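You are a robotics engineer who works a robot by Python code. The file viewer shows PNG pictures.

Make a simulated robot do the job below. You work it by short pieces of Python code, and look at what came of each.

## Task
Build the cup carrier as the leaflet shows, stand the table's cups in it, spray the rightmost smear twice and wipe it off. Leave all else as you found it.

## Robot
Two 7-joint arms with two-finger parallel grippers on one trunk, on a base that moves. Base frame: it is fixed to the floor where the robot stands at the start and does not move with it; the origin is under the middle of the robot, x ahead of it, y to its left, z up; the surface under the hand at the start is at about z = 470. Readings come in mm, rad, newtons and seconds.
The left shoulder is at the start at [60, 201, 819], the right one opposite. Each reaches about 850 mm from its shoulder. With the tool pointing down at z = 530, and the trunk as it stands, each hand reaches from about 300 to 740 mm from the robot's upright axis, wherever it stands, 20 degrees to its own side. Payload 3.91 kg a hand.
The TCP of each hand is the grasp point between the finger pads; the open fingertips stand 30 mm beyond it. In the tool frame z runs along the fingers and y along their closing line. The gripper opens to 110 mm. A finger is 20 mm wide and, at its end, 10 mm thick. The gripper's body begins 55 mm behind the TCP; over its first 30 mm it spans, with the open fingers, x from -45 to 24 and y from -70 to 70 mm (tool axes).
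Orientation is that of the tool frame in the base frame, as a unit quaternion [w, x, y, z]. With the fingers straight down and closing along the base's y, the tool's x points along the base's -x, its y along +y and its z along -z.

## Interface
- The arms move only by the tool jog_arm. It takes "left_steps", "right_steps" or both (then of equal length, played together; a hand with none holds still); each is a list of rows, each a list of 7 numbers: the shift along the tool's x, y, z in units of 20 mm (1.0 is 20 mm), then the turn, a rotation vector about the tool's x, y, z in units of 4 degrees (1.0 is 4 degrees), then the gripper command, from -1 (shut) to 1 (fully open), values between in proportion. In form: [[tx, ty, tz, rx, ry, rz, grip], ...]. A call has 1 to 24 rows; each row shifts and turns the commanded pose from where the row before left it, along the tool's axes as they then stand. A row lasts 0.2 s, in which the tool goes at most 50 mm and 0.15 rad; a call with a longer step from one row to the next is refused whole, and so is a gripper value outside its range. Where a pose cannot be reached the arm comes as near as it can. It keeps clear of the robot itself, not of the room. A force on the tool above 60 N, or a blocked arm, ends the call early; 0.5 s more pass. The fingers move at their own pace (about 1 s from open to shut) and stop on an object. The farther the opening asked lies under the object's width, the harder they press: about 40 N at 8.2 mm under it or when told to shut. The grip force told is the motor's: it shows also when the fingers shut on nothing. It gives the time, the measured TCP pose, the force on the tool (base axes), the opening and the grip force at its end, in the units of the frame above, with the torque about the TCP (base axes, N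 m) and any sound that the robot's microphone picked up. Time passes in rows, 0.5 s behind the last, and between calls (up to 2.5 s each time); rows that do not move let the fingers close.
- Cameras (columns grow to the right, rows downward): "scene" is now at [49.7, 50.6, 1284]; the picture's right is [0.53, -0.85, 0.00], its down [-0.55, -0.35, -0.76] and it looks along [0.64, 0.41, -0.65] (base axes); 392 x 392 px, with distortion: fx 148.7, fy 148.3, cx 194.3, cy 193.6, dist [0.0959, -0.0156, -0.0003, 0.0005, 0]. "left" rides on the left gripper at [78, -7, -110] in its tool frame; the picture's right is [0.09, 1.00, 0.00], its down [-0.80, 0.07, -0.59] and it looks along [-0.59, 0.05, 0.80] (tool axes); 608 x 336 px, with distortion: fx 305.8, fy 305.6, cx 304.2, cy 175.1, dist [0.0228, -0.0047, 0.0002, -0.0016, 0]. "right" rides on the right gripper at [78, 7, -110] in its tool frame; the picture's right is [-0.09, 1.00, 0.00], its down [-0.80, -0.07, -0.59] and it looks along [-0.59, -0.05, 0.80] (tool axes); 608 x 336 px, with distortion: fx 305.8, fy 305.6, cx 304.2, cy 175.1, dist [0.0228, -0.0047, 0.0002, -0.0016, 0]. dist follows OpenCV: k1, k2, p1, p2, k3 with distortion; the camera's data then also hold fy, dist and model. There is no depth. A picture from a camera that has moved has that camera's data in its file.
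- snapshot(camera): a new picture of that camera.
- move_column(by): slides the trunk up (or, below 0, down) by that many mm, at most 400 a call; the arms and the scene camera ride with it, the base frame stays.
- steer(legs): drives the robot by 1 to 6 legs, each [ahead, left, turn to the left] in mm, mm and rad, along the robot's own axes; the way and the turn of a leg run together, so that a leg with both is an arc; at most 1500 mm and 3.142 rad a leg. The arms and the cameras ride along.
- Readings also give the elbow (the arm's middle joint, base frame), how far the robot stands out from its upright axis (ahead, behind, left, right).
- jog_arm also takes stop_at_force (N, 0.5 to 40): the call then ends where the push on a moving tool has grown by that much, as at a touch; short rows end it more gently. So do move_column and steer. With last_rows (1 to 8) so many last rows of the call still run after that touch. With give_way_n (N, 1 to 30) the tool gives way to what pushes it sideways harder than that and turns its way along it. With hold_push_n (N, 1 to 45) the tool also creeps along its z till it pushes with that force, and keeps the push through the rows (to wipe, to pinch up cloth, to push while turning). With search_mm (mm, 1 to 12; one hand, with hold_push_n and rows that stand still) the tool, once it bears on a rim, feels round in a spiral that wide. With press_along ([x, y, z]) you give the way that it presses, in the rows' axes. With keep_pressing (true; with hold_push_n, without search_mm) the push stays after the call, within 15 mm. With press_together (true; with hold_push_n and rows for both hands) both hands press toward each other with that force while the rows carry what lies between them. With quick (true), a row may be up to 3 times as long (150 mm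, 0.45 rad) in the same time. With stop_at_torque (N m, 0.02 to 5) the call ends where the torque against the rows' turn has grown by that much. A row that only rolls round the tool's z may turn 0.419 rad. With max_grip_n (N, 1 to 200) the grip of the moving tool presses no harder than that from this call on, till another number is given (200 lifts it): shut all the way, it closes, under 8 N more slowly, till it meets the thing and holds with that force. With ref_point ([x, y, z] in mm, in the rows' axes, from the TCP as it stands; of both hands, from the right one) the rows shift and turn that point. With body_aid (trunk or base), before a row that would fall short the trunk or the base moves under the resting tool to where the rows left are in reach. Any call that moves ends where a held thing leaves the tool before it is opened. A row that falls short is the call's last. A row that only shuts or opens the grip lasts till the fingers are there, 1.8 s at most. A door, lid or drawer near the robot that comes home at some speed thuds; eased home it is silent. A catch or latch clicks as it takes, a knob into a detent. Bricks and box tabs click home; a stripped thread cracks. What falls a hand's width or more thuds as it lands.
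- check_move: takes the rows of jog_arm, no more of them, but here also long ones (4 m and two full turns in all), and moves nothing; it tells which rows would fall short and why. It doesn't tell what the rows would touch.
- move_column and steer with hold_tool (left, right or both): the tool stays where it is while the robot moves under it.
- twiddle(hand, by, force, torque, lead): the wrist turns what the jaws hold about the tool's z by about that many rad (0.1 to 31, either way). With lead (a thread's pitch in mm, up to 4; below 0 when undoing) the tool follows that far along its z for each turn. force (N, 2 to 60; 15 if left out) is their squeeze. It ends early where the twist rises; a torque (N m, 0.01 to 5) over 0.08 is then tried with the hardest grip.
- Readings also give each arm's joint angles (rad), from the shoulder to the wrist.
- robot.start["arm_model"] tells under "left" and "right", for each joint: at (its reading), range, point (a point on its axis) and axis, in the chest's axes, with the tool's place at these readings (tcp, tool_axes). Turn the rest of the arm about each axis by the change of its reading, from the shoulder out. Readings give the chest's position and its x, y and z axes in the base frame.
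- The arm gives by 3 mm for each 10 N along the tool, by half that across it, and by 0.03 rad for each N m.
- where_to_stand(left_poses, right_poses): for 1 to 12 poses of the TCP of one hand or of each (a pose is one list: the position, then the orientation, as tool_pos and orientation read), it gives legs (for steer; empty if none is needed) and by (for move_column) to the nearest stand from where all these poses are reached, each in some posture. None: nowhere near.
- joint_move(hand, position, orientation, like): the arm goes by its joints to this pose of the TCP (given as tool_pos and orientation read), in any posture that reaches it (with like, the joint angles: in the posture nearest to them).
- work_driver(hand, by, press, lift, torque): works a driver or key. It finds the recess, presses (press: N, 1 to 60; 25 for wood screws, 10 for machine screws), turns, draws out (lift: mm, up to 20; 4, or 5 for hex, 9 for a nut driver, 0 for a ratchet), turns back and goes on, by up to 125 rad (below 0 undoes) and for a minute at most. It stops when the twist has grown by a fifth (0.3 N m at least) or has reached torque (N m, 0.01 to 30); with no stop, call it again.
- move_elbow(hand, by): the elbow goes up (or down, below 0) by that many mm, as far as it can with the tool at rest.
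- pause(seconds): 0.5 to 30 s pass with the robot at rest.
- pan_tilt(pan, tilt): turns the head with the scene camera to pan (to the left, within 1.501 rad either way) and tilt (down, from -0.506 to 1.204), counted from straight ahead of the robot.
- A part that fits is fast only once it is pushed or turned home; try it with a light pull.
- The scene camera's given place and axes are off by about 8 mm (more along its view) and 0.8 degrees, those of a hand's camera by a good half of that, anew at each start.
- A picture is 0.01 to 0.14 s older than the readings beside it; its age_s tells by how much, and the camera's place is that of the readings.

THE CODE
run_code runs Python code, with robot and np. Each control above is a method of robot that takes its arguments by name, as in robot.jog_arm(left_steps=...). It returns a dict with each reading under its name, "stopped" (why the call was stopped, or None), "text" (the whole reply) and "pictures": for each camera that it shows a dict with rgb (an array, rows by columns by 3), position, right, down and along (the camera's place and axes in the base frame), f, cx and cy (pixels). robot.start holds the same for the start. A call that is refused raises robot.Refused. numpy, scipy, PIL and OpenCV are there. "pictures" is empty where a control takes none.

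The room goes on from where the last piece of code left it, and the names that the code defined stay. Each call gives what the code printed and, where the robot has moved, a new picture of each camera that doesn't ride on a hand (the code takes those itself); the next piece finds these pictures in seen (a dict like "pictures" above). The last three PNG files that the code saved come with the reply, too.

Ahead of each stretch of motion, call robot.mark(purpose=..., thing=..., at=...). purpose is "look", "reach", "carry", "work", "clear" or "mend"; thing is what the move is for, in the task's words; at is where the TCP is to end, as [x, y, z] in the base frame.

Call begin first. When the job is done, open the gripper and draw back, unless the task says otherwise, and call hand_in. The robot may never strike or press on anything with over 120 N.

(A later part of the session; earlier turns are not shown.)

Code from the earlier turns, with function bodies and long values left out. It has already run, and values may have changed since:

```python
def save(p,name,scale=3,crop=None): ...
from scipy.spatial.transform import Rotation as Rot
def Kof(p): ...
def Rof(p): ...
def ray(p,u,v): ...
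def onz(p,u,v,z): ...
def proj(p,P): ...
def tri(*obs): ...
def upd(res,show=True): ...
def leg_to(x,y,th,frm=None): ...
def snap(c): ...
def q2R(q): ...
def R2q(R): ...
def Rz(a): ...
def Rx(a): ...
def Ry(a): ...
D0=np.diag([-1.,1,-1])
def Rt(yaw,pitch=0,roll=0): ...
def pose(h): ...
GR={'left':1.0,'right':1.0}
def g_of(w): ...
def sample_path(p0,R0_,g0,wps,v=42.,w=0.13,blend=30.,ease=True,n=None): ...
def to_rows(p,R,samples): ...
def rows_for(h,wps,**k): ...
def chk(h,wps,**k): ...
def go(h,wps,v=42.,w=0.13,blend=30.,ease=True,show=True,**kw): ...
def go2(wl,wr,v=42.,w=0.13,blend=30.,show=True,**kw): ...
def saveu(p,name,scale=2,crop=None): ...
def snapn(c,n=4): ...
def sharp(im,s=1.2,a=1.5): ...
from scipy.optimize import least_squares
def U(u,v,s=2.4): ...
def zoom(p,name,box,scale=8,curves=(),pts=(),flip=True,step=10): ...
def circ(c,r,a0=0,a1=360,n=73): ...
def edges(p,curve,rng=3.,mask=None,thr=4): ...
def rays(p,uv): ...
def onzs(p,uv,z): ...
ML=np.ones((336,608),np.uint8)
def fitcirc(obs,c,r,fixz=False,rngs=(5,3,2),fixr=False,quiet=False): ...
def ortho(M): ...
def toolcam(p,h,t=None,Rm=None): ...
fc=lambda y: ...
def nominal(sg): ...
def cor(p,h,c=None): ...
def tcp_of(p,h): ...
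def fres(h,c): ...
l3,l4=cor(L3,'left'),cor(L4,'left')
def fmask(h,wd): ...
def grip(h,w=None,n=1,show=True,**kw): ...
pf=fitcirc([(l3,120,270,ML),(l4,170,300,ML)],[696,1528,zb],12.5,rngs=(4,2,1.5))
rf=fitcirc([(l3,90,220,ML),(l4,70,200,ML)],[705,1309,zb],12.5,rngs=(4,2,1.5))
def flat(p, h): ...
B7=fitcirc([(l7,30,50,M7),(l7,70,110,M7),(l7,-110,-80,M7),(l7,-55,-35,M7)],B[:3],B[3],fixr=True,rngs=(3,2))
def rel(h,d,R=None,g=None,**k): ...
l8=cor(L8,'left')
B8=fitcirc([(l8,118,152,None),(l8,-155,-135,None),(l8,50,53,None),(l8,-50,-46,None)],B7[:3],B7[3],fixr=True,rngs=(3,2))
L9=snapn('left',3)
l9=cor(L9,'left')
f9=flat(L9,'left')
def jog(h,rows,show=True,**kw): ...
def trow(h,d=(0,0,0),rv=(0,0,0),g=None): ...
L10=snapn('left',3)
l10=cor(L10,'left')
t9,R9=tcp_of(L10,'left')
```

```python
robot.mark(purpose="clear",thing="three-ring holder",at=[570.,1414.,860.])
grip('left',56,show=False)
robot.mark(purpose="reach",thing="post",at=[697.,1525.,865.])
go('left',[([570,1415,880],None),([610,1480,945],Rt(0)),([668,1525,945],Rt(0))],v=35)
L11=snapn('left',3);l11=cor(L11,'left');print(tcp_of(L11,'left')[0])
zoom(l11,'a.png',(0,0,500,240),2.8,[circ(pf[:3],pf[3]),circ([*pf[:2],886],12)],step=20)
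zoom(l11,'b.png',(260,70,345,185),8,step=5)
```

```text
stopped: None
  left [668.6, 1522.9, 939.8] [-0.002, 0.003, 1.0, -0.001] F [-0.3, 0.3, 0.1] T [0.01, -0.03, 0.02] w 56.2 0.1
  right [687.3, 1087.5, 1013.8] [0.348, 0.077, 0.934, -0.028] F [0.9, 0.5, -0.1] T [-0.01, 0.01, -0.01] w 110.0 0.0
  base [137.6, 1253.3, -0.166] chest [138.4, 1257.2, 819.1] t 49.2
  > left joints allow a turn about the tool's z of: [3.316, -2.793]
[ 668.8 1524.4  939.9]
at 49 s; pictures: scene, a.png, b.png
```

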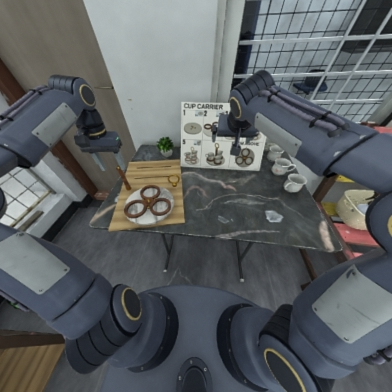

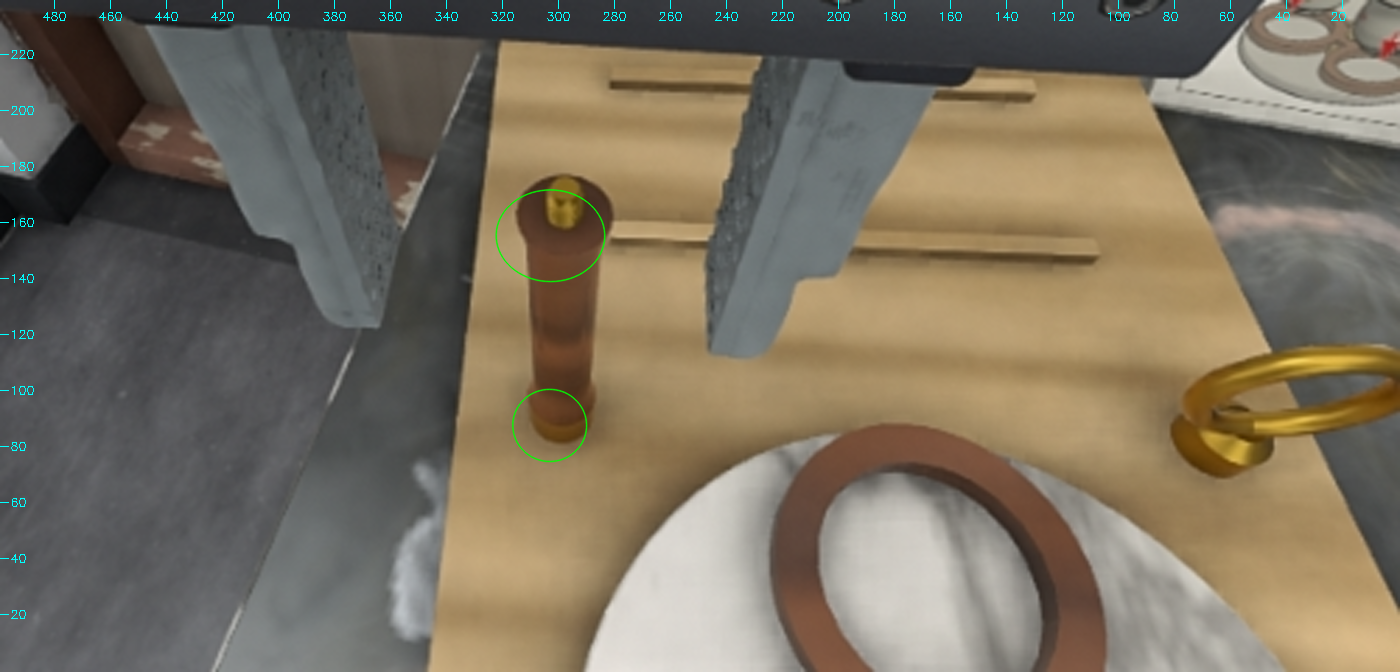

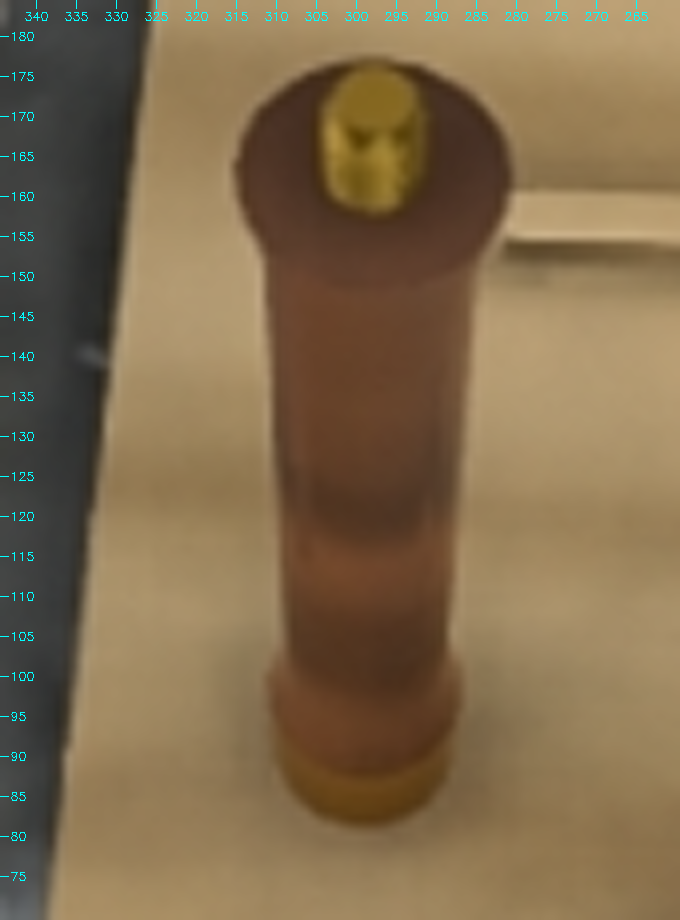

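```python
print(tri((l4,488,118.5),(l11,298,163)),tri((l4,497,127.8),(l11,297.6,172.4)))
pt=fitcirc([(l4,-30,30,None),(l4,95,170,None),(l11,-110,-25,None),(l11,25,110,None)],[699.8,1523,887],10.8,rngs=(3,2,1.5))
pf=fitcirc([(l3,130,270,ML),(l4,175,295,ML),(l11,110,250,None)],[700,1523,769],10.3,rngs=(3,2,1.5))
# ring handle: fit a torus to hand-picked centre-line points later; first its foot
rf=fitcirc([(l3,90,220,ML),(l4,70,200,ML),(l11,50,190,None)],rf[:3],10.4,rngs=(3,2,1.5))
zoom(l11,'a.png',(0,55,100,130),10,[circ(rf[:3],rf[3])],step=5)
```

```text
(array([ 700.5, 1523.4,  886.7]), [0.7, 0.7]) (array([ 700.8, 1523.3,  896.4]), [0.6, 0.6])
circle [700.37, 1523.32, 887.6, 10.81] n [14, 21, 28, 28] med 0.2
circle [702.86, 1522.62, 764.28, 10.78] n [46, 17, 46] med 0.15
circle [706.57, 1312.26, 769.74, 10.48] n [43, 43, 19] med 0.19
at 49 s; pictures: a.png
```

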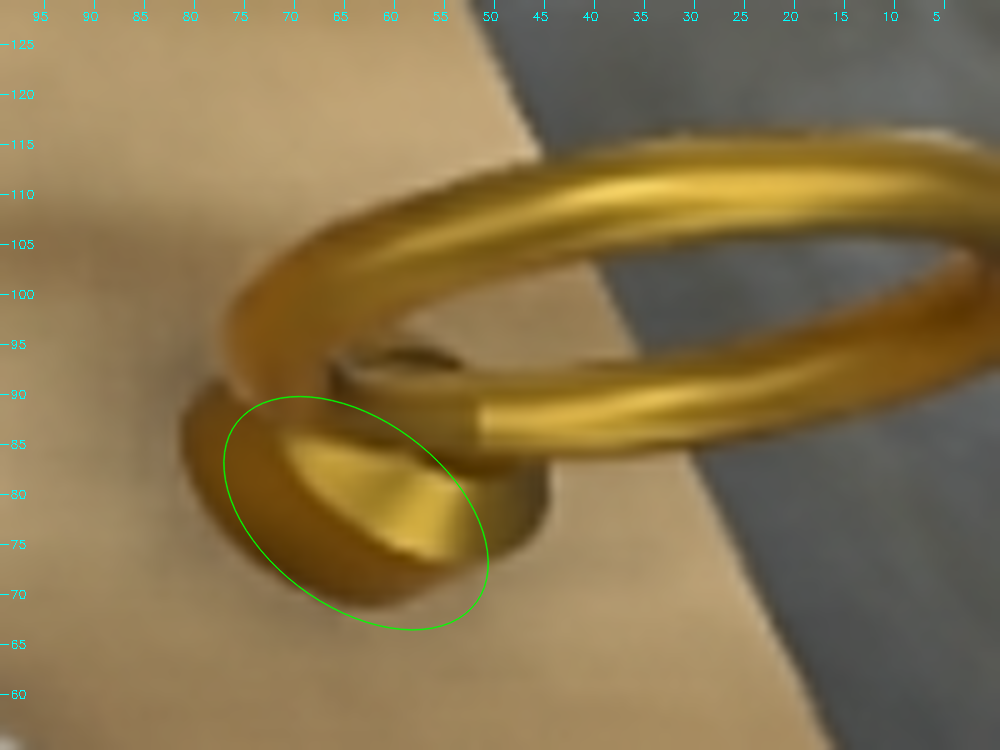

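```python
robot.mark(purpose="reach",thing="post",at=[700.4,1522.6,866.])
go('left',[([699.5,1522.5,935],Rt(0),g_of(50)),([700.3,1522.5,866],Rt(0),g_of(42))],v=22,blend=10)
L12=snapn('left',3);l12=cor(L12,'left');print(tcp_of(L12,'left')[0]);f12=flat(L12,'left')
a=fitcirc([(f12,110,250,None)],[0,0,768.5-866],10.4,fixz=True,rngs=(4,2,1.5))
zoom(f12,'a.png',(220,70,390,235),6,[circ([0,0,768.5-866],10.4),circ([0,0,887.3-866],10.8)])
```

```text
stopped: None
  left [700.4, 1524.3, 864.2] [0.0, 0.002, 1.0, 0.005] F [-0.3, 0.0, 0.0] T [0.0, 0.03, 0.02] w 42.5 0.0
  right [687.4, 1087.5, 1013.8] [0.348, 0.078, 0.934, -0.029] F [-0.3, 0.2, 0.5] T [0.0, 0.0, 0.0] w 110.0 0.1
  base [137.6, 1253.3, -0.166] chest [138.5, 1257.3, 819.3] t 50.8
  > left joints allow a turn about the tool's z of: [3.491, -2.793]
[ 700.2 1524.3  865.6]
circle [0.15, -2.83, -97.5, 10.57] n [46] med 0.07
at 51 s; pictures: scene, a.png
```

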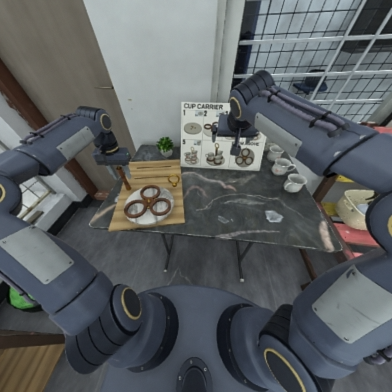

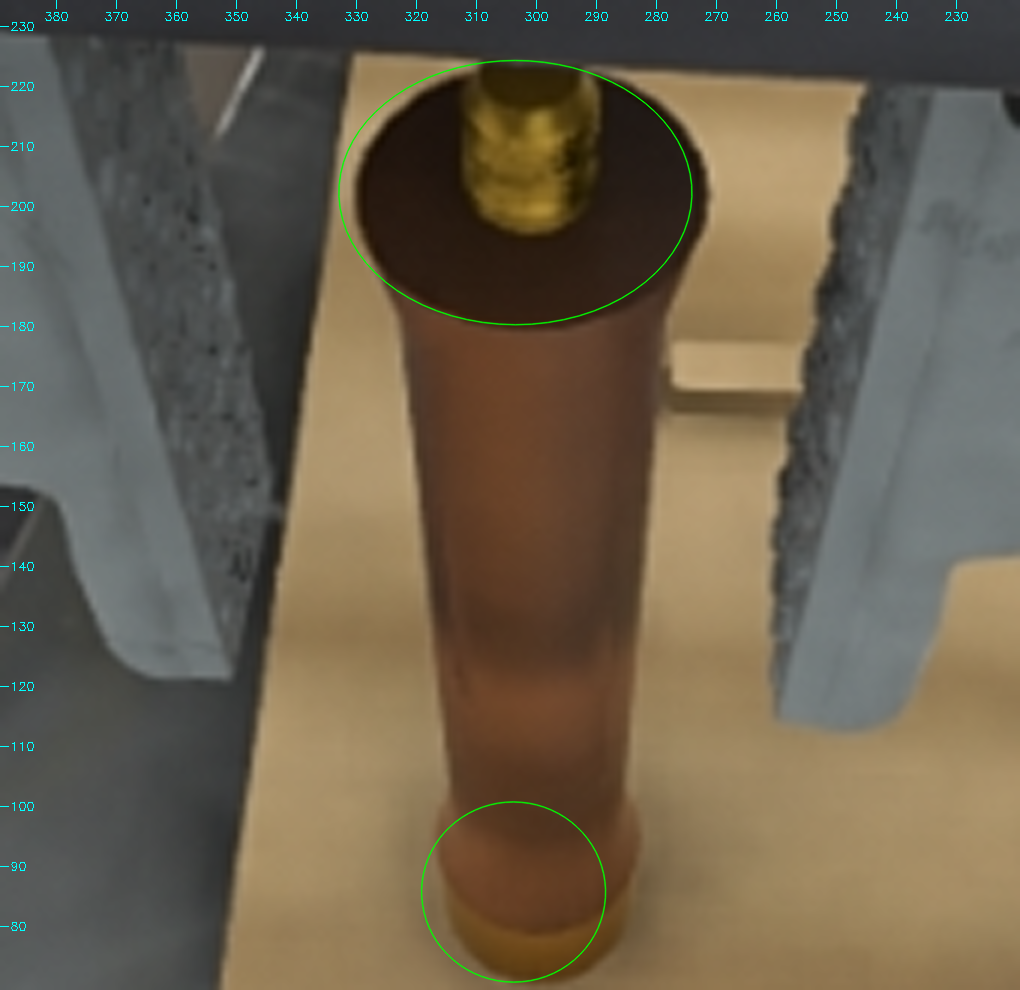

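```python
jog('left',[trow('left',[0,-1.3,0],[-0.6,0,0],g_of(34)),trow('left',g=-1)],max_grip_n=40)
robot.mark(purpose="carry",thing="post",at=[598.,1413.,898.])
go('left',[([700,1522,915],Rt(0)),([625,1420,918],Rt(0)),([612,1413,912],Rt(0))],v=28)
L13=snapn('left',3);l13=cor(L13,'left');print(tcp_of(L13,'left')[0]);f13=flat(L13,'left')
a=fitcirc([(f13,110,250,None)],[0,0,-97],10.5,fixz=True,rngs=(4,2,1.5))
zoom(f13,'a.png',(220,20,390,235),5,[circ([0,0,-97],10.5),circ([0,0,21.5],10.8)])
```

```text
stopped: None
  left [700.5, 1523.4, 867.2] [-0.001, 0.003, 1.0, -0.002] F [0.5, 0.5, 0.2] T [0.03, 0.01, -0.03] w 20.0 39.7
  right [687.3, 1087.5, 1013.7] [0.348, 0.078, 0.934, -0.029] F [0.5, -0.4, 0.1] T [0.01, 0.03, 0.05] w 110.0 0.0
  base [137.6, 1253.3, -0.166] chest [138.5, 1257.2, 819.3] t 51.7
  > left joints allow a turn about the tool's z of: [3.491, -2.793]
stopped: None
  left [610.0, 1410.9, 911.5] [0.002, -0.001, 1.0, -0.001] F [1.0, 0.2, -1.1] T [-0.03, -0.01, 0.02] w 20.2 40.2
  right [687.2, 1087.2, 1013.8] [0.348, 0.078, 0.934, -0.029] F [-0.1, 0.4, 0.1] T [-0.01, 0.02, 0.0] w 110.0 0.1
  base [137.6, 1253.3, -0.166] chest [138.1, 1257.3, 819.8] t 53.7
  > left joints allow a turn about the tool's z of: [3.84, -2.443]
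[ 610.2 1409.8  913.7]
circle [8.9, -0.08, -97.0, 16.81] n [27] med 0.24
at 54 s; pictures: scene, a.png
```

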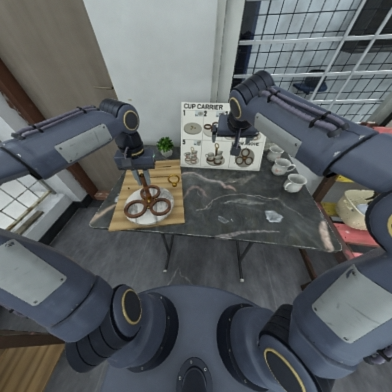

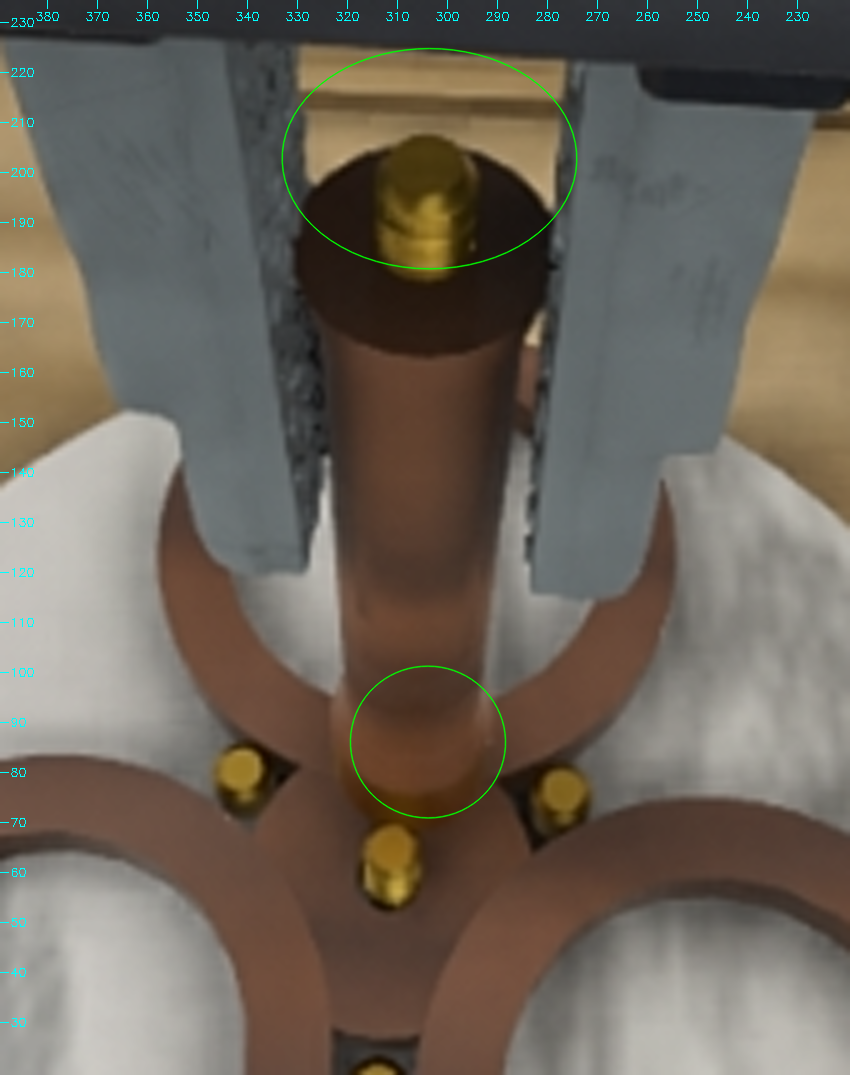

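```python
c=onz(f13,304,184.5,14);print(c)
top=fitcirc([(f13,-65,-28,None),(f13,28,65,None),(f13,120,240,None)],c,10.8,fixr=True,rngs=(4,2,1.5))
top12=fitcirc([(f12,-100,-35,None),(f12,35,100,None),(f12,120,240,None)],[0,-1,21],10.8,fixr=True,rngs=(4,2,1.5))
for z in(12,15,18,21):print(z,onz(f13,304,184.5,z))
g13=dict(f13);g13['rgb']=np.clip((f13['rgb'].astype(float)-[60,30,0])*[2.5,2.5,2.5],0,255).astype(np.uint8)
zoom(g13,'a.png',(270,45,345,125),12,step=5)
zoom(f13,'b.png',(265,150,345,215),10,[circ(top[:3],top[3])],step=5)
```

```text
[-3.2 -0.1 14. ]
circle [0.8, 0.5, 9.55, 10.8] n [12, 12, 34] med 0.08
circle [-0.43, -1.04, 21.5, 10.8] n [21, 21, 35] med 0.06
12 [-1.6 -0.  12. ]
15 [-4.  -0.2 15. ]
18 [-6.4 -0.4 18. ]
21 [-8.7 -0.6 21. ]
at 54 s; pictures: a.png, b.png
```

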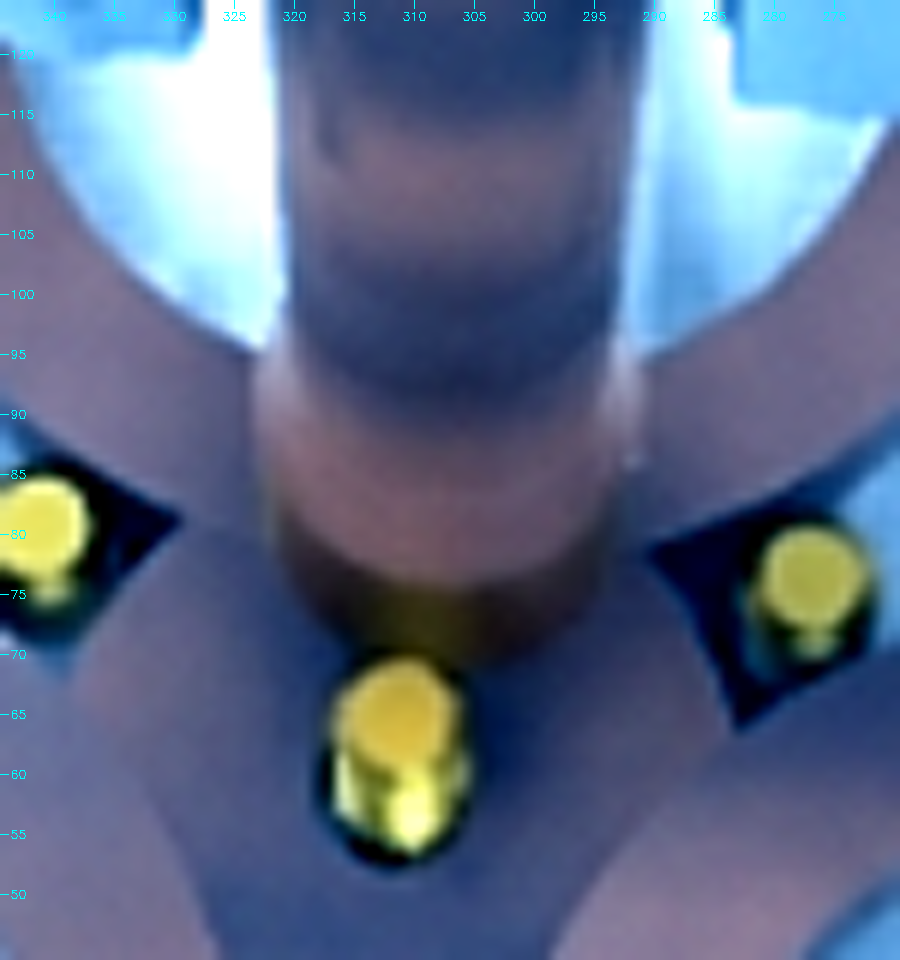

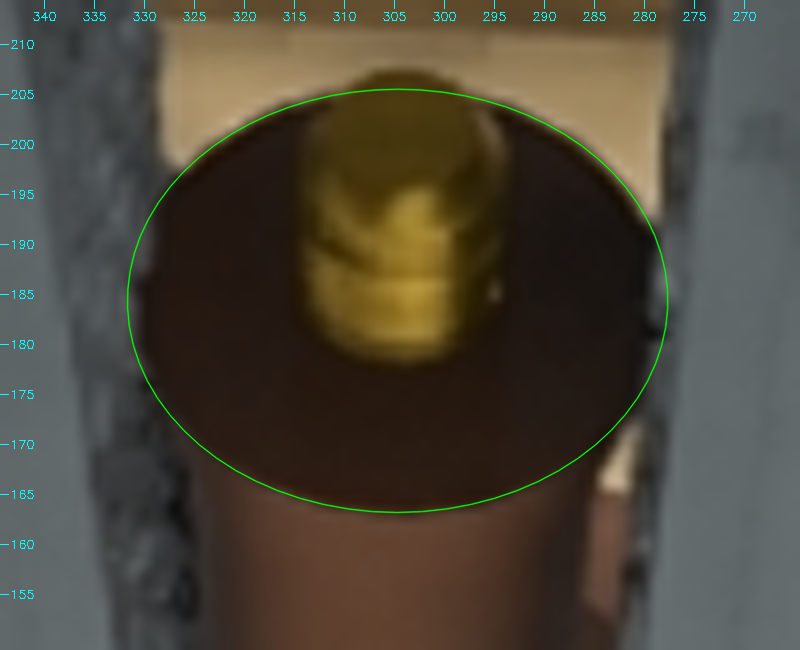

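```python
bt=fitcirc([(g13,95,150,None),(g13,195,250,None)],onz(f13,307,83,-109.4),10.5,fixz=True,fixr=True,rngs=(2,1.5))
b2=fitcirc([(g13,120,240,None)],onz(f13,307,91,-96),10.6,fixz=True,fixr=True,rngs=(2,1.5))
for z in(-82,-84,-86):fitcirc([(f12,120,240,None)],[0,-2.6,z],10.6,fixz=True,fixr=True,rngs=(2,1.5))
t13,R13=tcp_of(L13,'left')
for z in(800,802):print('stud',onz(l13,311.2,65,z),onz(f13,311.2,65,z-912.6))
print('hole',onz(l13,311.8,58.8,789.5))
L13b=snapn('left',3);f=flat(L13b,'left');fitcirc([(f,-65,-28,None),(f,28,65,None),(f,120,240,None)],top[:3],10.8,fixr=True,rngs=(4,2,1.5))
```

```text
circle [1.84, 2.48, -109.4, 10.5] n [18, 18] med 0.1
circle [2.63, 2.35, -96.0, 10.6] n [39] med 0.08
circle [0.19, -2.44, -82.0, 10.6] n [39] med 0.12
circle [0.87, -2.41, -84.0, 10.6] n [39] med 0.12
circle [0.13, -1.05, -86.0, 10.6] n [25] med 0.3
stud [ 601.1 1413.5  800. ] [ -10.     4.2 -112.6]
stud [ 600.5 1413.4  802. ] [ -10.6    4.1 -110.6]
hole [ 599.9 1414.   789.5]
circle [0.79, 0.49, 9.57, 10.8] n [12, 12, 34] med 0.08
at 54 s; pictures: none, as the robot has not moved
```

```python
p_=pose('left')[0]
go('left',[(p_+[-4,0.6,4],None),(p_+[-12.2,1.7,4],None)],v=6,blend=2)
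L14=snapn('left',3);l14=cor(L14,'left');print(tcp_of(L14,'left')[0]);f14=flat(L14,'left')
zoom(f14,'a.png',(255,20,360,130),9,[circ(bt[:3],10.5)],step=5)
```

```text
stopped: None
  left [598.5, 1411.9, 914.1] [0.001, -0.001, 1.0, -0.002] F [0.2, -0.4, -1.2] T [-0.04, 0.03, 0.01] w 20.2 40.0
  right [687.3, 1087.3, 1013.7] [0.348, 0.078, 0.934, -0.029] F [-0.5, -0.1, -0.2] T [-0.01, 0.01, 0.02] w 110.0 0.0
  base [137.6, 1253.3, -0.166] chest [138.1, 1257.4, 819.4] t 54.9
  > left joints allow a turn about the tool's z of: [3.84, -2.443]
[ 598.7 1414.1  915.9]
at 55 s; pictures: scene, a.png
```

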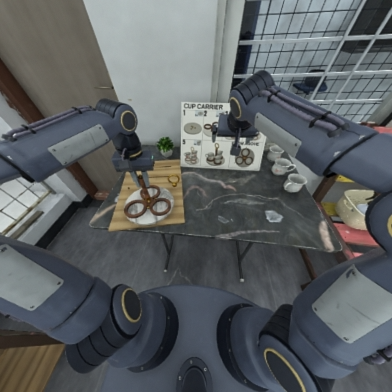

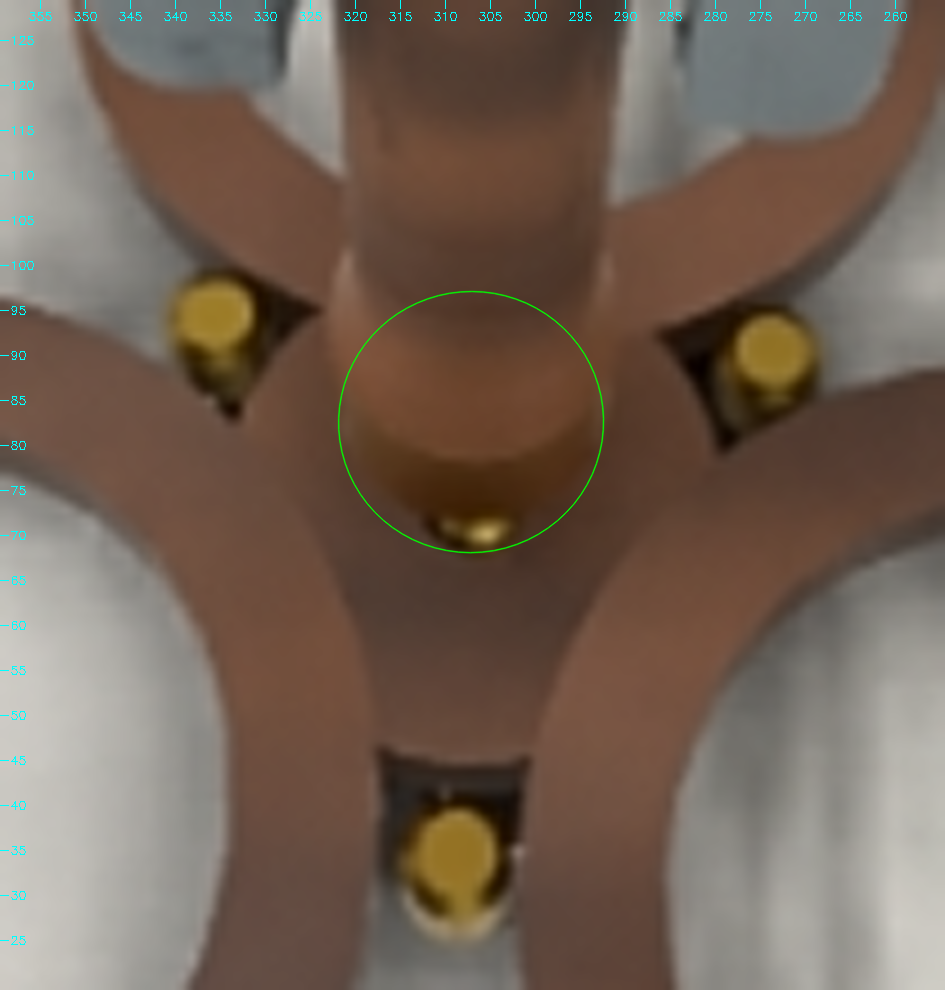

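```python
def boost(f,off=(60,30,0),k=2.5):
    g=dict(f);g['rgb']=np.clip((f['rgb'].astype(float)-off)*k,0,255).astype(np.uint8);return g
def pins(f,px,r=28.2):
    def fn(z):
        P=onzs(f,px,z[0]);return np.linalg.norm(P-P.mean(0),axis=1)-r
    z=least_squares(fn,[f['position'][2]-200]).x;P=onzs(f,px,z[0]);d=P-P.mean(0);print('pins centre',np.round(P.mean(0),2).tolist(),fn(z),np.degrees(np.arctan2(d[:,1],d[:,0])));return P.mean(0)
pins(f14,[(335.4,94.6),(273.7,90.6),(308.5,34.6)])
pins(l14,[(335.4,94.6),(273.7,90.6),(308.5,34.6)])
fitcirc([(f14,-65,-28,None),(f14,28,65,None),(f14,120,240,None)],top[:3],10.8,fixr=True,rngs=(4,2,1.5))
g14=boost(f14)
for z in (-94,-96): b2=fitcirc([(g14,120,240,None)],onz(f13,307,93,z),10.6,fixz=True,fixr=True,rngs=(2,1.5))
bt=fitcirc([(g14,95,160,None),(g14,200,260,None)],onz(f13,307,85,-109.4),10.5,fixz=True,fixr=True,rngs=(2,1.5))
zoom(f14,'a.png',(220,20,390,235),5,[circ(bt[:3],10.5),circ(top[:3],10.8)])
```

```text
pins centre [2.01, 1.66, -127.41] [ 0.  -0.1  0. ] [  61.2  -58.6 -178.6]
pins centre [600.89, 1415.13, 788.49] [-0.  -0.   0.1] [  61.5  -58.4 -178.4]
circle [-0.16, 0.42, 10.71, 10.8] n [12, 12, 35] med 0.12
circle [3.67, 2.34, -94.0, 10.6] n [38] med 0.13
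circle [4.36, 2.42, -96.0, 10.6] n [39] med 0.12
circle [3.91, 2.41, -109.4, 10.5] n [21, 20] med 0.13
at 55 s; pictures: a.png
```

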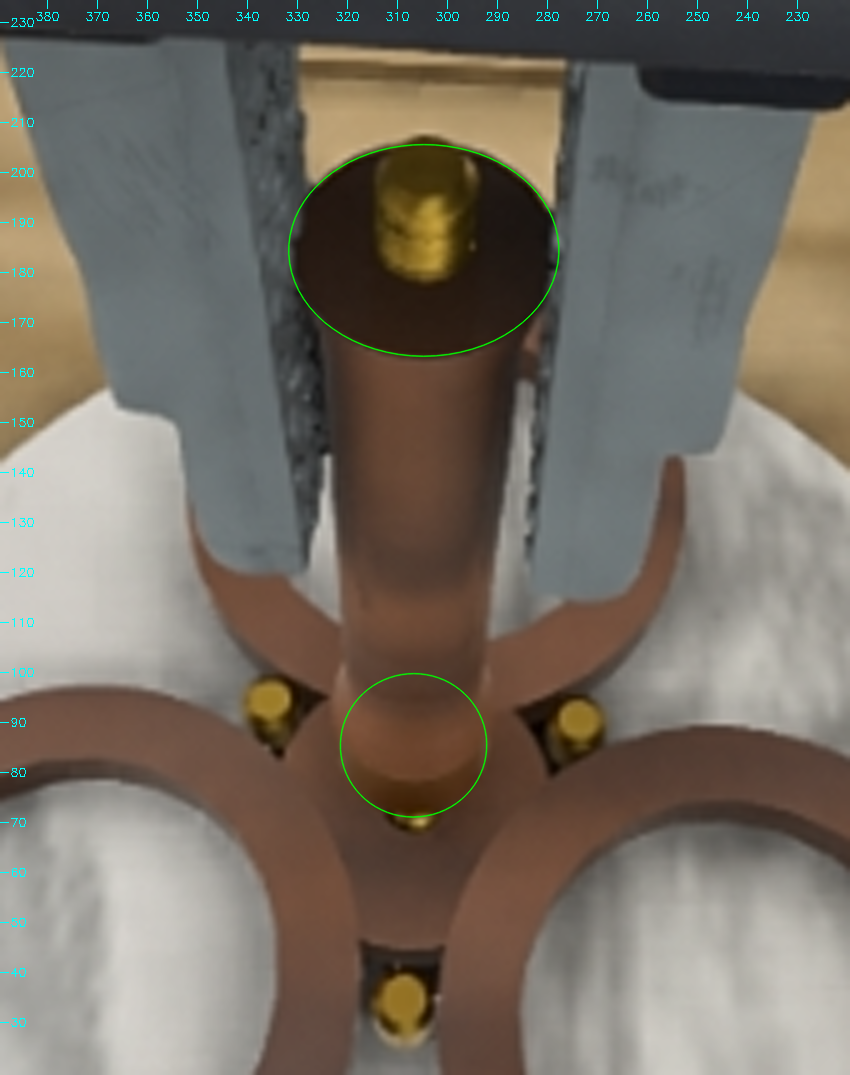

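```python
p_,R_=pose('left')
ax=R_@D0@np.array([4.0,2.0,-120.]);ax/=np.linalg.norm(ax)
rv=np.cross(ax,[0,0,-1.]);Rn=Rot.from_rotvec(rv).as_matrix()@R_
stud=p_+R_@D0@np.array([2.0,1.66,-127.4]);foot_t=D0@np.array([3.9,2.4,-109.4])
pn=np.r_[(stud-Rn@foot_t)[:2],p_[2]];print(np.degrees(rv),pn-p_,stud)
go('left',[(pn,Rn)],show=False)
jog('left',[trow('left',[0,0,-2])]*10,stop_at_force=3)
L15=snapn('left',3);l15=cor(L15,'left');print(tcp_of(L15,'left')[0]);f15=flat(L15,'left')
zoom(f15,'a.png',(220,20,390,235),5,[circ(bt[:3],10.5),circ(top[:3],10.8)])
```

```text
[-0.7  2.   0. ] [2.  0.6 0. ] [ 600.8 1413.1  786.7]
stopped: stopped in row 3 (left hand): the force on the tool changed by as much as was asked; the commanded pose now lies on the row's line, as far along as the tool got
  left [600.7, 1413.2, 914.5] [-0.016, -0.001, 1.0, -0.006] F [0.4, 0.5, 0.2] T [-0.01, -0.02, -0.02] w 20.2 39.8
  right [687.4, 1087.3, 1013.6] [0.348, 0.078, 0.934, -0.029] F [0.7, -0.8, -0.5] T [-0.03, -0.05, -0.01] w 110.0 0.0
  base [137.6, 1253.3, -0.166] chest [138.1, 1257.4, 819.4] t 56.7
  > left joints allow a turn about the tool's z of: [3.84, -2.443]
  > stopped in row 3 (left hand): the force on the tool changed by as much as was asked; the commanded pose now lies on the row's line, as far along as the tool got
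[ 600.8 1414.4  915. ]
at 57 s; pictures: scene, a.png
```

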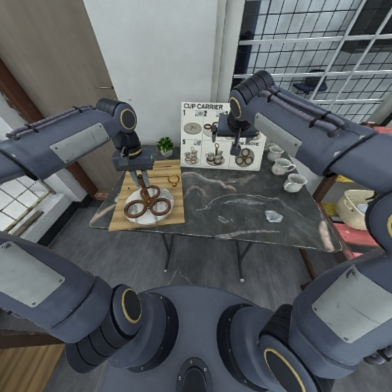

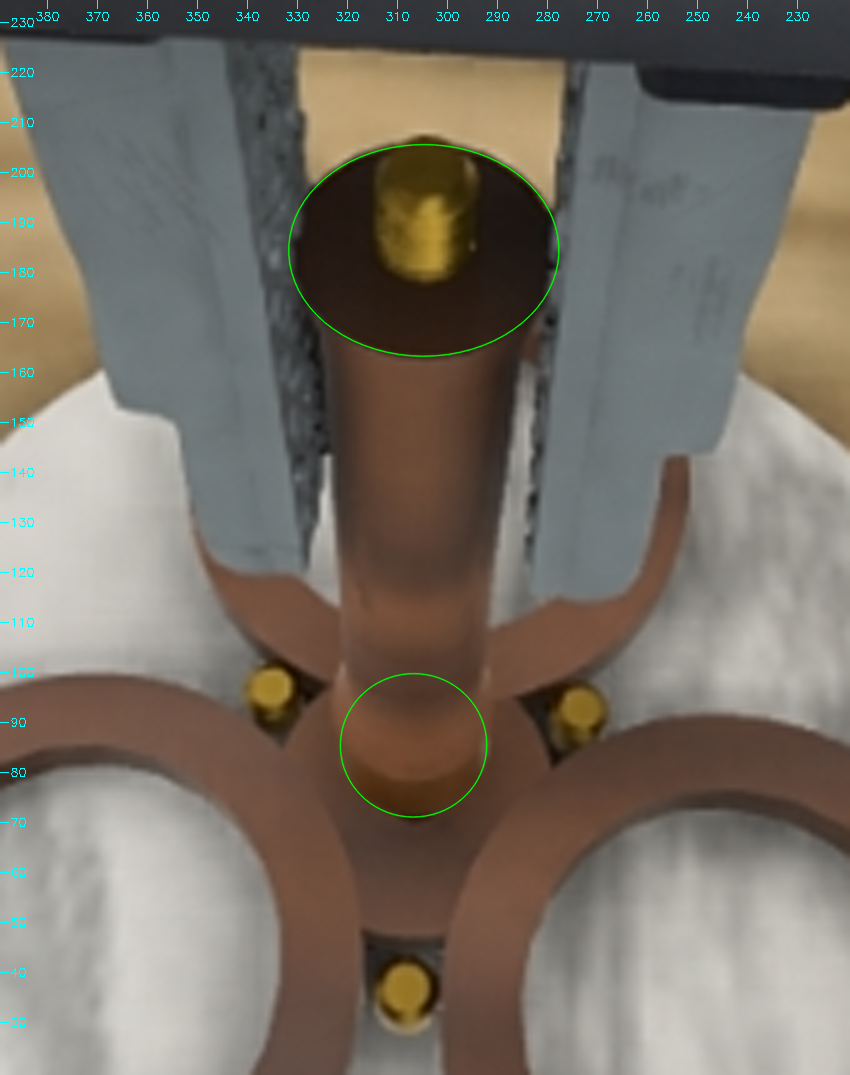

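```python
def pintop(p,uv):
    im=p['rgb'].astype(float);out=[]
    for u_,v_ in uv:
        for _ in range(3):
            yy,xx=np.mgrid[int(v_)-8:int(v_)+9,int(u_)-8:int(u_)+9];a=im[yy,xx];ref=im[int(round(v_)),int(round(u_))]
            wv=np.clip((a[...,1]-a[...,2])/(ref[1]-ref[2])-.6,0,.3)*((xx-u_)**2+(yy-v_)**2<42)
            u_,v_=(wv*xx).sum()/wv.sum(),(wv*yy).sum()/wv.sum()
        out.append((u_,v_))
    return out
px=pintop(f15,[(335,96.6),(273.3,93),(308.3,36.5)]);print(np.round(px,1))
c=pins(f15,px)
px14=pintop(f14,[(335.4,94.6),(273.7,90.6),(308.5,34.6)]);pins(f14,px14)
cw=pins(l15,px);t15,R15=tcp_of(L15,'left')
for z in (-109.4,-112):
    b_=fitcirc([(boost(f15),95,265,None)],onz(f13,307,85,z),10.5,fixz=True,rngs=(2,1.5));print('foot',t15+R15@D0@b_[:3])
print('top',t15+R15@D0@[0,.45,10.4])
```

```text
[[335.4  96.7]
 [273.3  92.4]
 [308.4  36.2]]
pins centre [2.49, 1.57, -124.65] [ 0.  -0.1  0.1] [  60.9  -58.8 -178.7]
pins centre [1.27, 1.73, -126.53] [-0.1  0.   0. ] [  61.2  -58.6 -178.8]
pins centre [599.8, 1414.54, 789.1] [ 0. -0.  0.] [  61.3  -58.6 -178.6]
circle [3.93, 2.35, -109.4, 10.5] n [56] med 0.19
foot [ 601.4 1415.5  805.5]
circle [4.8, 2.41, -112.0, 10.57] n [56] med 0.22
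foot [ 602.2 1415.5  802.9]
top [ 601.2 1414.9  925.4]
at 57 s; pictures: none, as the robot has not moved
```

```python
jog('left',[trow('left',[-0.9,-0.45,1.2]),trow('left',[-0.9,-0.45,0])]+[trow('left',[0,0,-1.5])]*11,stop_at_force=4)
L16=snapn('left',3);l16=cor(L16,'left');print(tcp_of(L16,'left')[0]);f16=flat(L16,'left')
zoom(f16,'a.png',(220,20,390,235),5,[circ(bt[:3],10.5),circ(top[:3],10.8)])
```

```text
stopped: stopped in row 6 (left hand): the force on the tool changed by as much as was asked; the commanded pose now lies on the row's line, as far along as the tool got
  left [597.9, 1413.7, 913.8] [-0.016, -0.001, 1.0, -0.006] F [-0.1, -0.5, -0.5] T [0.01, -0.01, 0.01] w 20.2 39.3
  right [687.3, 1087.3, 1013.7] [0.348, 0.078, 0.934, -0.029] F [0.1, 0.4, -0.8] T [-0.01, 0.03, 0.02] w 110.0 0.0
  base [137.6, 1253.3, -0.166] chest [138.1, 1257.4, 819.4] t 58.4
  > left joints allow a turn about the tool's z of: [3.84, -2.443]
  > stopped in row 6 (left hand): the force on the tool changed by as much as was asked; the commanded pose now lies on the row's line, as far along as the tool got
[ 598.4 1413.5  914.5]
at 58 s; pictures: scene, a.png
```

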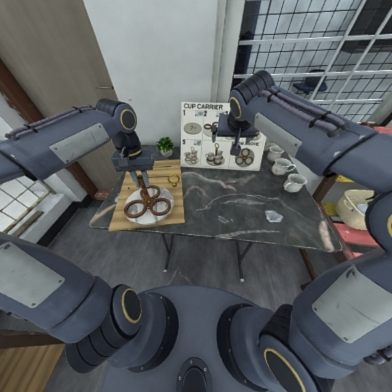

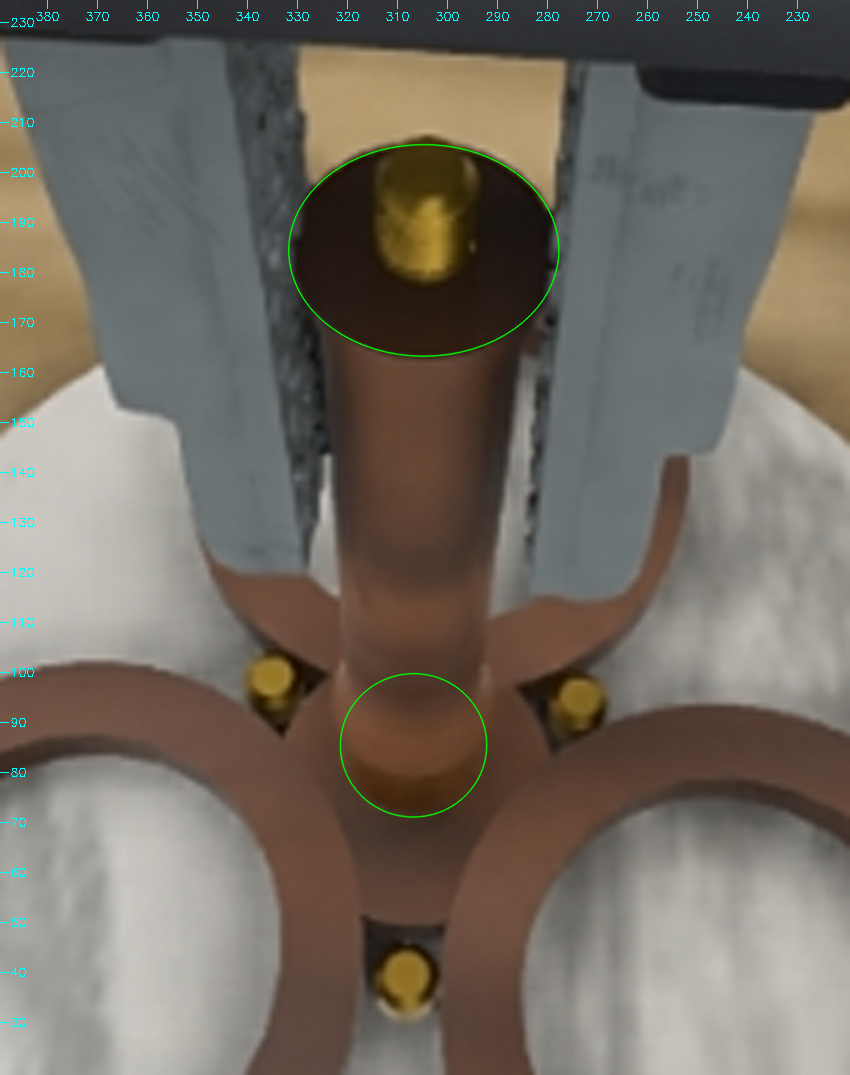

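```python
px=pintop(f16,[(335,99),(273.5,95),(308.3,39.5)]);print(np.round(px,1))
c=pins(f16,px);cw=pins(l16,px);t16,R16=tcp_of(L16,'left')
# rings give a second estimate of the hub's centre
M16=fmask('left',20.2)
ra=fitcirc([(l16,-75,75,M16)],cw+[-30,47.3,1],31.2,rngs=(3,2,1.5),fixr=True);rb=fitcirc([(l16,-75,75,M16)],cw+[-27,-49,1],31.2,rngs=(3,2,1.5),fixr=True)
hub=fitcirc([(l16,168,194,None),(l16,50,73,None),(l16,-70,-47,None)],cw+[0,0,1],21,fixz=True,rngs=(2,1.5))
for z in (-109.4,-112):
    b_=fitcirc([(boost(f16),95,265,None)],onz(f13,307,85,z),10.5,fixz=True,rngs=(2,1.5));print('foot',t16+R16@D0@b_[:3])
print('top',t16+R16@D0@[0,.45,10.4])
zoom(boost(l16,(40,20,0),2.2),'a.png',(265,25,345,110),11,[circ(hub[:3],hub[3]),circ(hub[:3]+[0,0,12.5],10.5)],step=5)
```

```text
[[335.3  98.8]
 [273.6  94.6]
 [308.3  38.5]]
pins centre [4.04, 1.72, -124.29] [ 0.  -0.2  0.2] [  60.8  -58.5 -178.5]
pins centre [598.71, 1413.78, 788.89] [-0.  -0.1  0.1] [  61.3  -58.4 -178.4]
circle [564.49, 1460.16, 799.53, 31.2] n [41] med 0.42
circle [574.12, 1362.94, 782.21, 31.2] n [41] med 0.17
circle [598.47, 1414.38, 789.89, 21.13] n [10, 10, 10] med 0.08
circle [4.42, 2.56, -109.4, 10.26] n [53] med 0.14
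foot [ 599.2 1414.8  805. ]
circle [5.42, 2.72, -112.0, 10.43] n [53] med 0.15
foot [ 600.1 1414.9  802.4]
top [ 598.7 1414.1  924.9]
at 58 s; pictures: a.png
```

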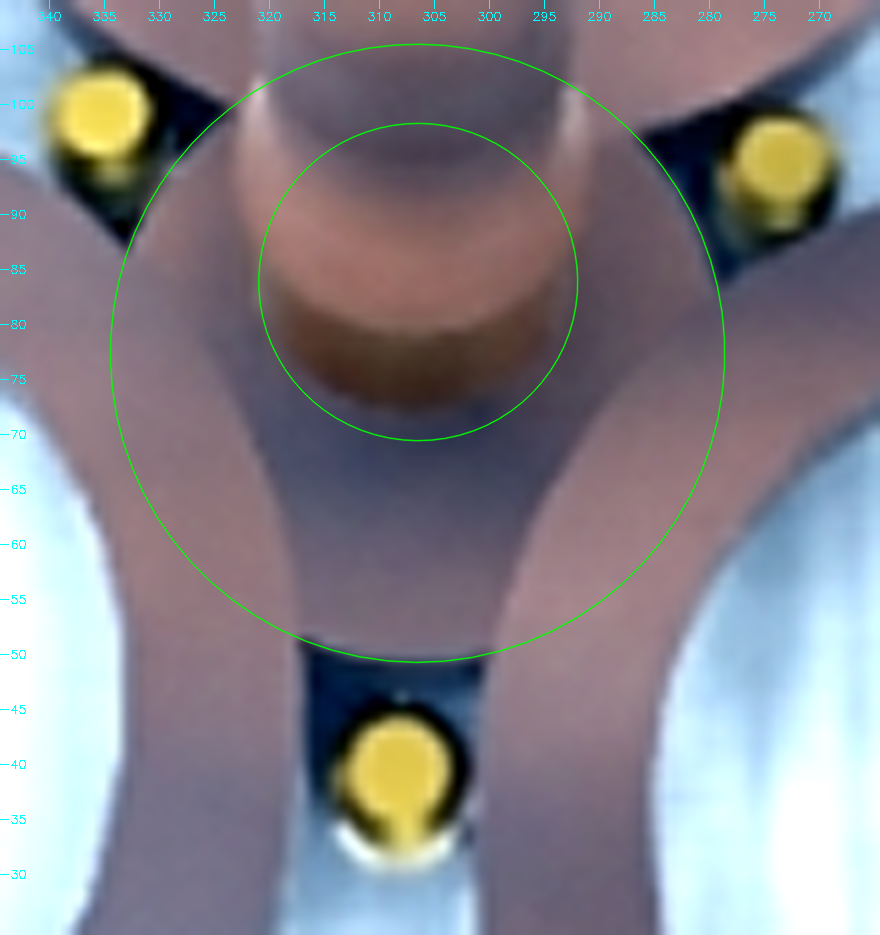

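```python
jog('left',[trow('left',[0,0,2.5]),trow('left',[-1.4,-1.1,0])]+[trow('left',[0,0,-1.5])]*12,stop_at_force=4)
def postcheck(px0,zf=-112):
    L=snapn('left',3);l_=cor(L,'left');f_=flat(L,'left');t_,R_=tcp_of(L,'left')
    px=pintop(f_,px0);cw=pins(l_,px);pins(f_,px)
    b_=fitcirc([(boost(f_),95,265,None)],onz(f13,307,86,zf),10.5,fixz=True,rngs=(3,2,1.5));print('tcp',t_,'foot',t_+R_@D0@b_[:3],'top',t_+R_@D0@[0,.45,10.4])
    zoom(boost(l_,(40,20,0),2.2),'a.png',(265,25,345,110),11,[circ(cw+[0,0,1],21),circ(cw+[0,0,13.5],10.5)],step=5);return L,px
L17,px=postcheck(px)
```

```text
stopped: stopped in row 11 (left hand): the force on the tool changed by as much as was asked; the commanded pose now lies on the row's line, as far along as the tool got
  left [597.8, 1412.5, 906.6] [-0.016, -0.002, 1.0, -0.007] F [0.0, 3.5, 0.2] T [-0.09, -0.03, 0.01] w 20.2 39.9
  right [687.4, 1087.5, 1013.7] [0.348, 0.078, 0.934, -0.029] F [-0.1, 0.0, -1.6] T [-0.02, 0.02, 0.01] w 110.0 0.1
  base [137.6, 1253.3, -0.166] chest [138.1, 1257.6, 819.4] t 61.0
  > left joints allow a turn about the tool's z of: [4.014, -2.443]
  > stopped in row 11 (left hand): the force on the tool changed by as much as was asked; the commanded pose now lies on the row's line, as far along as the tool got
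pins centre [599.07, 1413.91, 789.35] [-0.1 -0.   0.1] [  61.5  -58.2 -178.5]
pins centre [5.65, 1.81, -116.92] [-0.  -0.2  0.2] [  60.9  -58.5 -178.6]
circle [6.05, 1.63, -112.0, 10.81] n [53] med 0.08
tcp [ 596.7 1413.9  907.7] foot [ 599.3 1413.8  795.5] top [ 597.  1414.5  918. ]
at 61 s; pictures: scene, a.png
```

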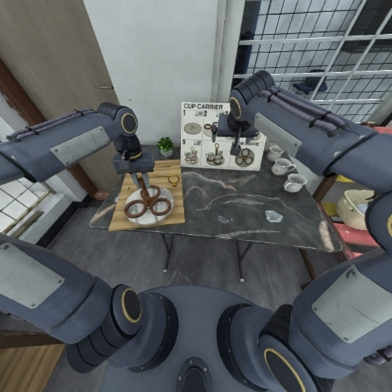

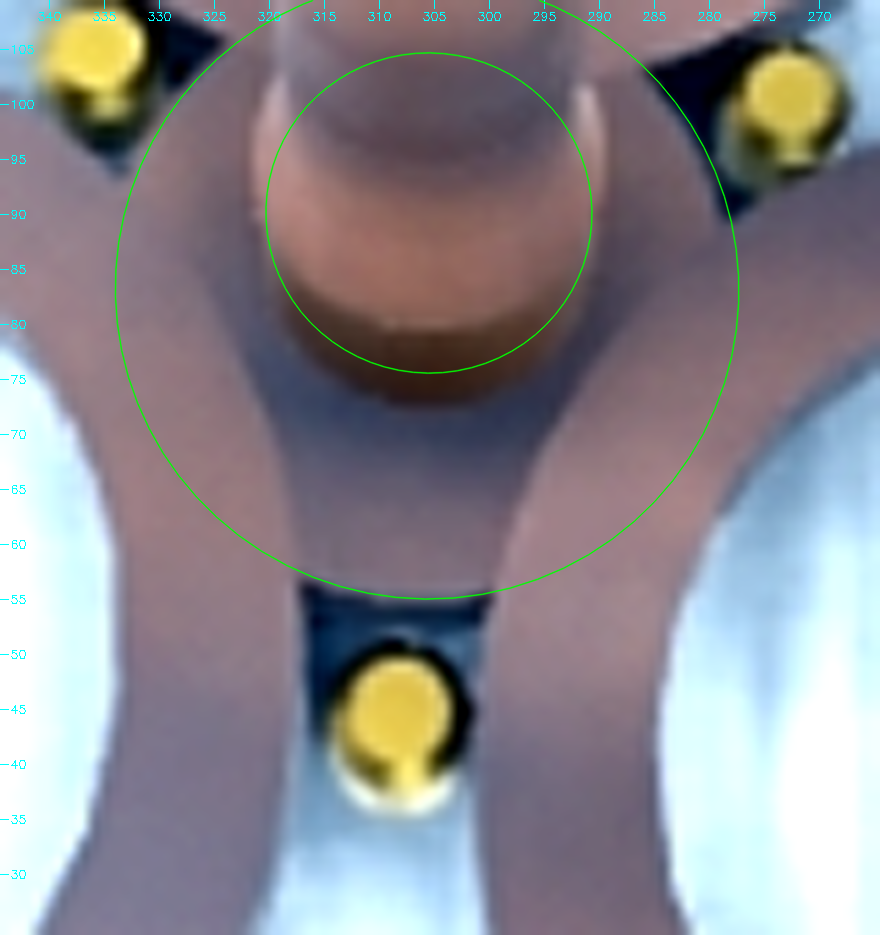

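```python
robot.mark(purpose="work",thing="post",at=[599.5,1413.3,902.])
rel('left',[2.0,0.7,0],Rt(0))
jog('left',[[0,0,0,0,0,0,-1]]*3+[[0,0,0,0,0,2,-1]]+[[0,0,0,0,0,4,-1]]*11+[[0,0,0,0,0,2,-1]],hold_push_n=4,stop_at_torque=0.15)
L18=snapn('left',3);f18=flat(L18,'left')
zoom(f18,'a.png',(120,0,490,235),3.5,[circ([0,0,-112],10.5),circ(top[:3],10.8)],step=20)
```

```text
stopped: None
  left [597.4, 1413.7, 906.5] [-0.002, -0.003, 1.0, -0.003] F [-3.6, 3.1, -0.1] T [-0.24, -0.02, 0.01] w 20.2 40.1
  right [687.0, 1087.5, 1013.9] [0.348, 0.078, 0.934, -0.029] F [0.0, -0.5, 0.6] T [-0.01, -0.03, 0.0] w 110.0 0.2
  base [137.5, 1253.3, -0.166] chest [137.6, 1257.6, 819.5] t 61.7
  > left joints allow a turn about the tool's z of: [4.014, -2.443]
stopped: None
  left [600.6, 1412.6, 905.6] [-0.001, 0.995, -0.103, -0.001] F [4.9, 1.2, 0.6] T [-0.01, 0.03, 0.01] w 20.2 40.3
  right [687.4, 1087.4, 1013.7] [0.347, 0.078, 0.934, -0.029] F [-0.1, -0.1, -0.7] T [0.01, -0.02, -0.02] w 110.0 0.0
  base [137.6, 1253.2, -0.166] chest [138.5, 1257.4, 819.5] t 65.3
  > left joints allow a turn about the tool's z of: [0.524, -5.76]
at 65 s; pictures: scene, a.png
```

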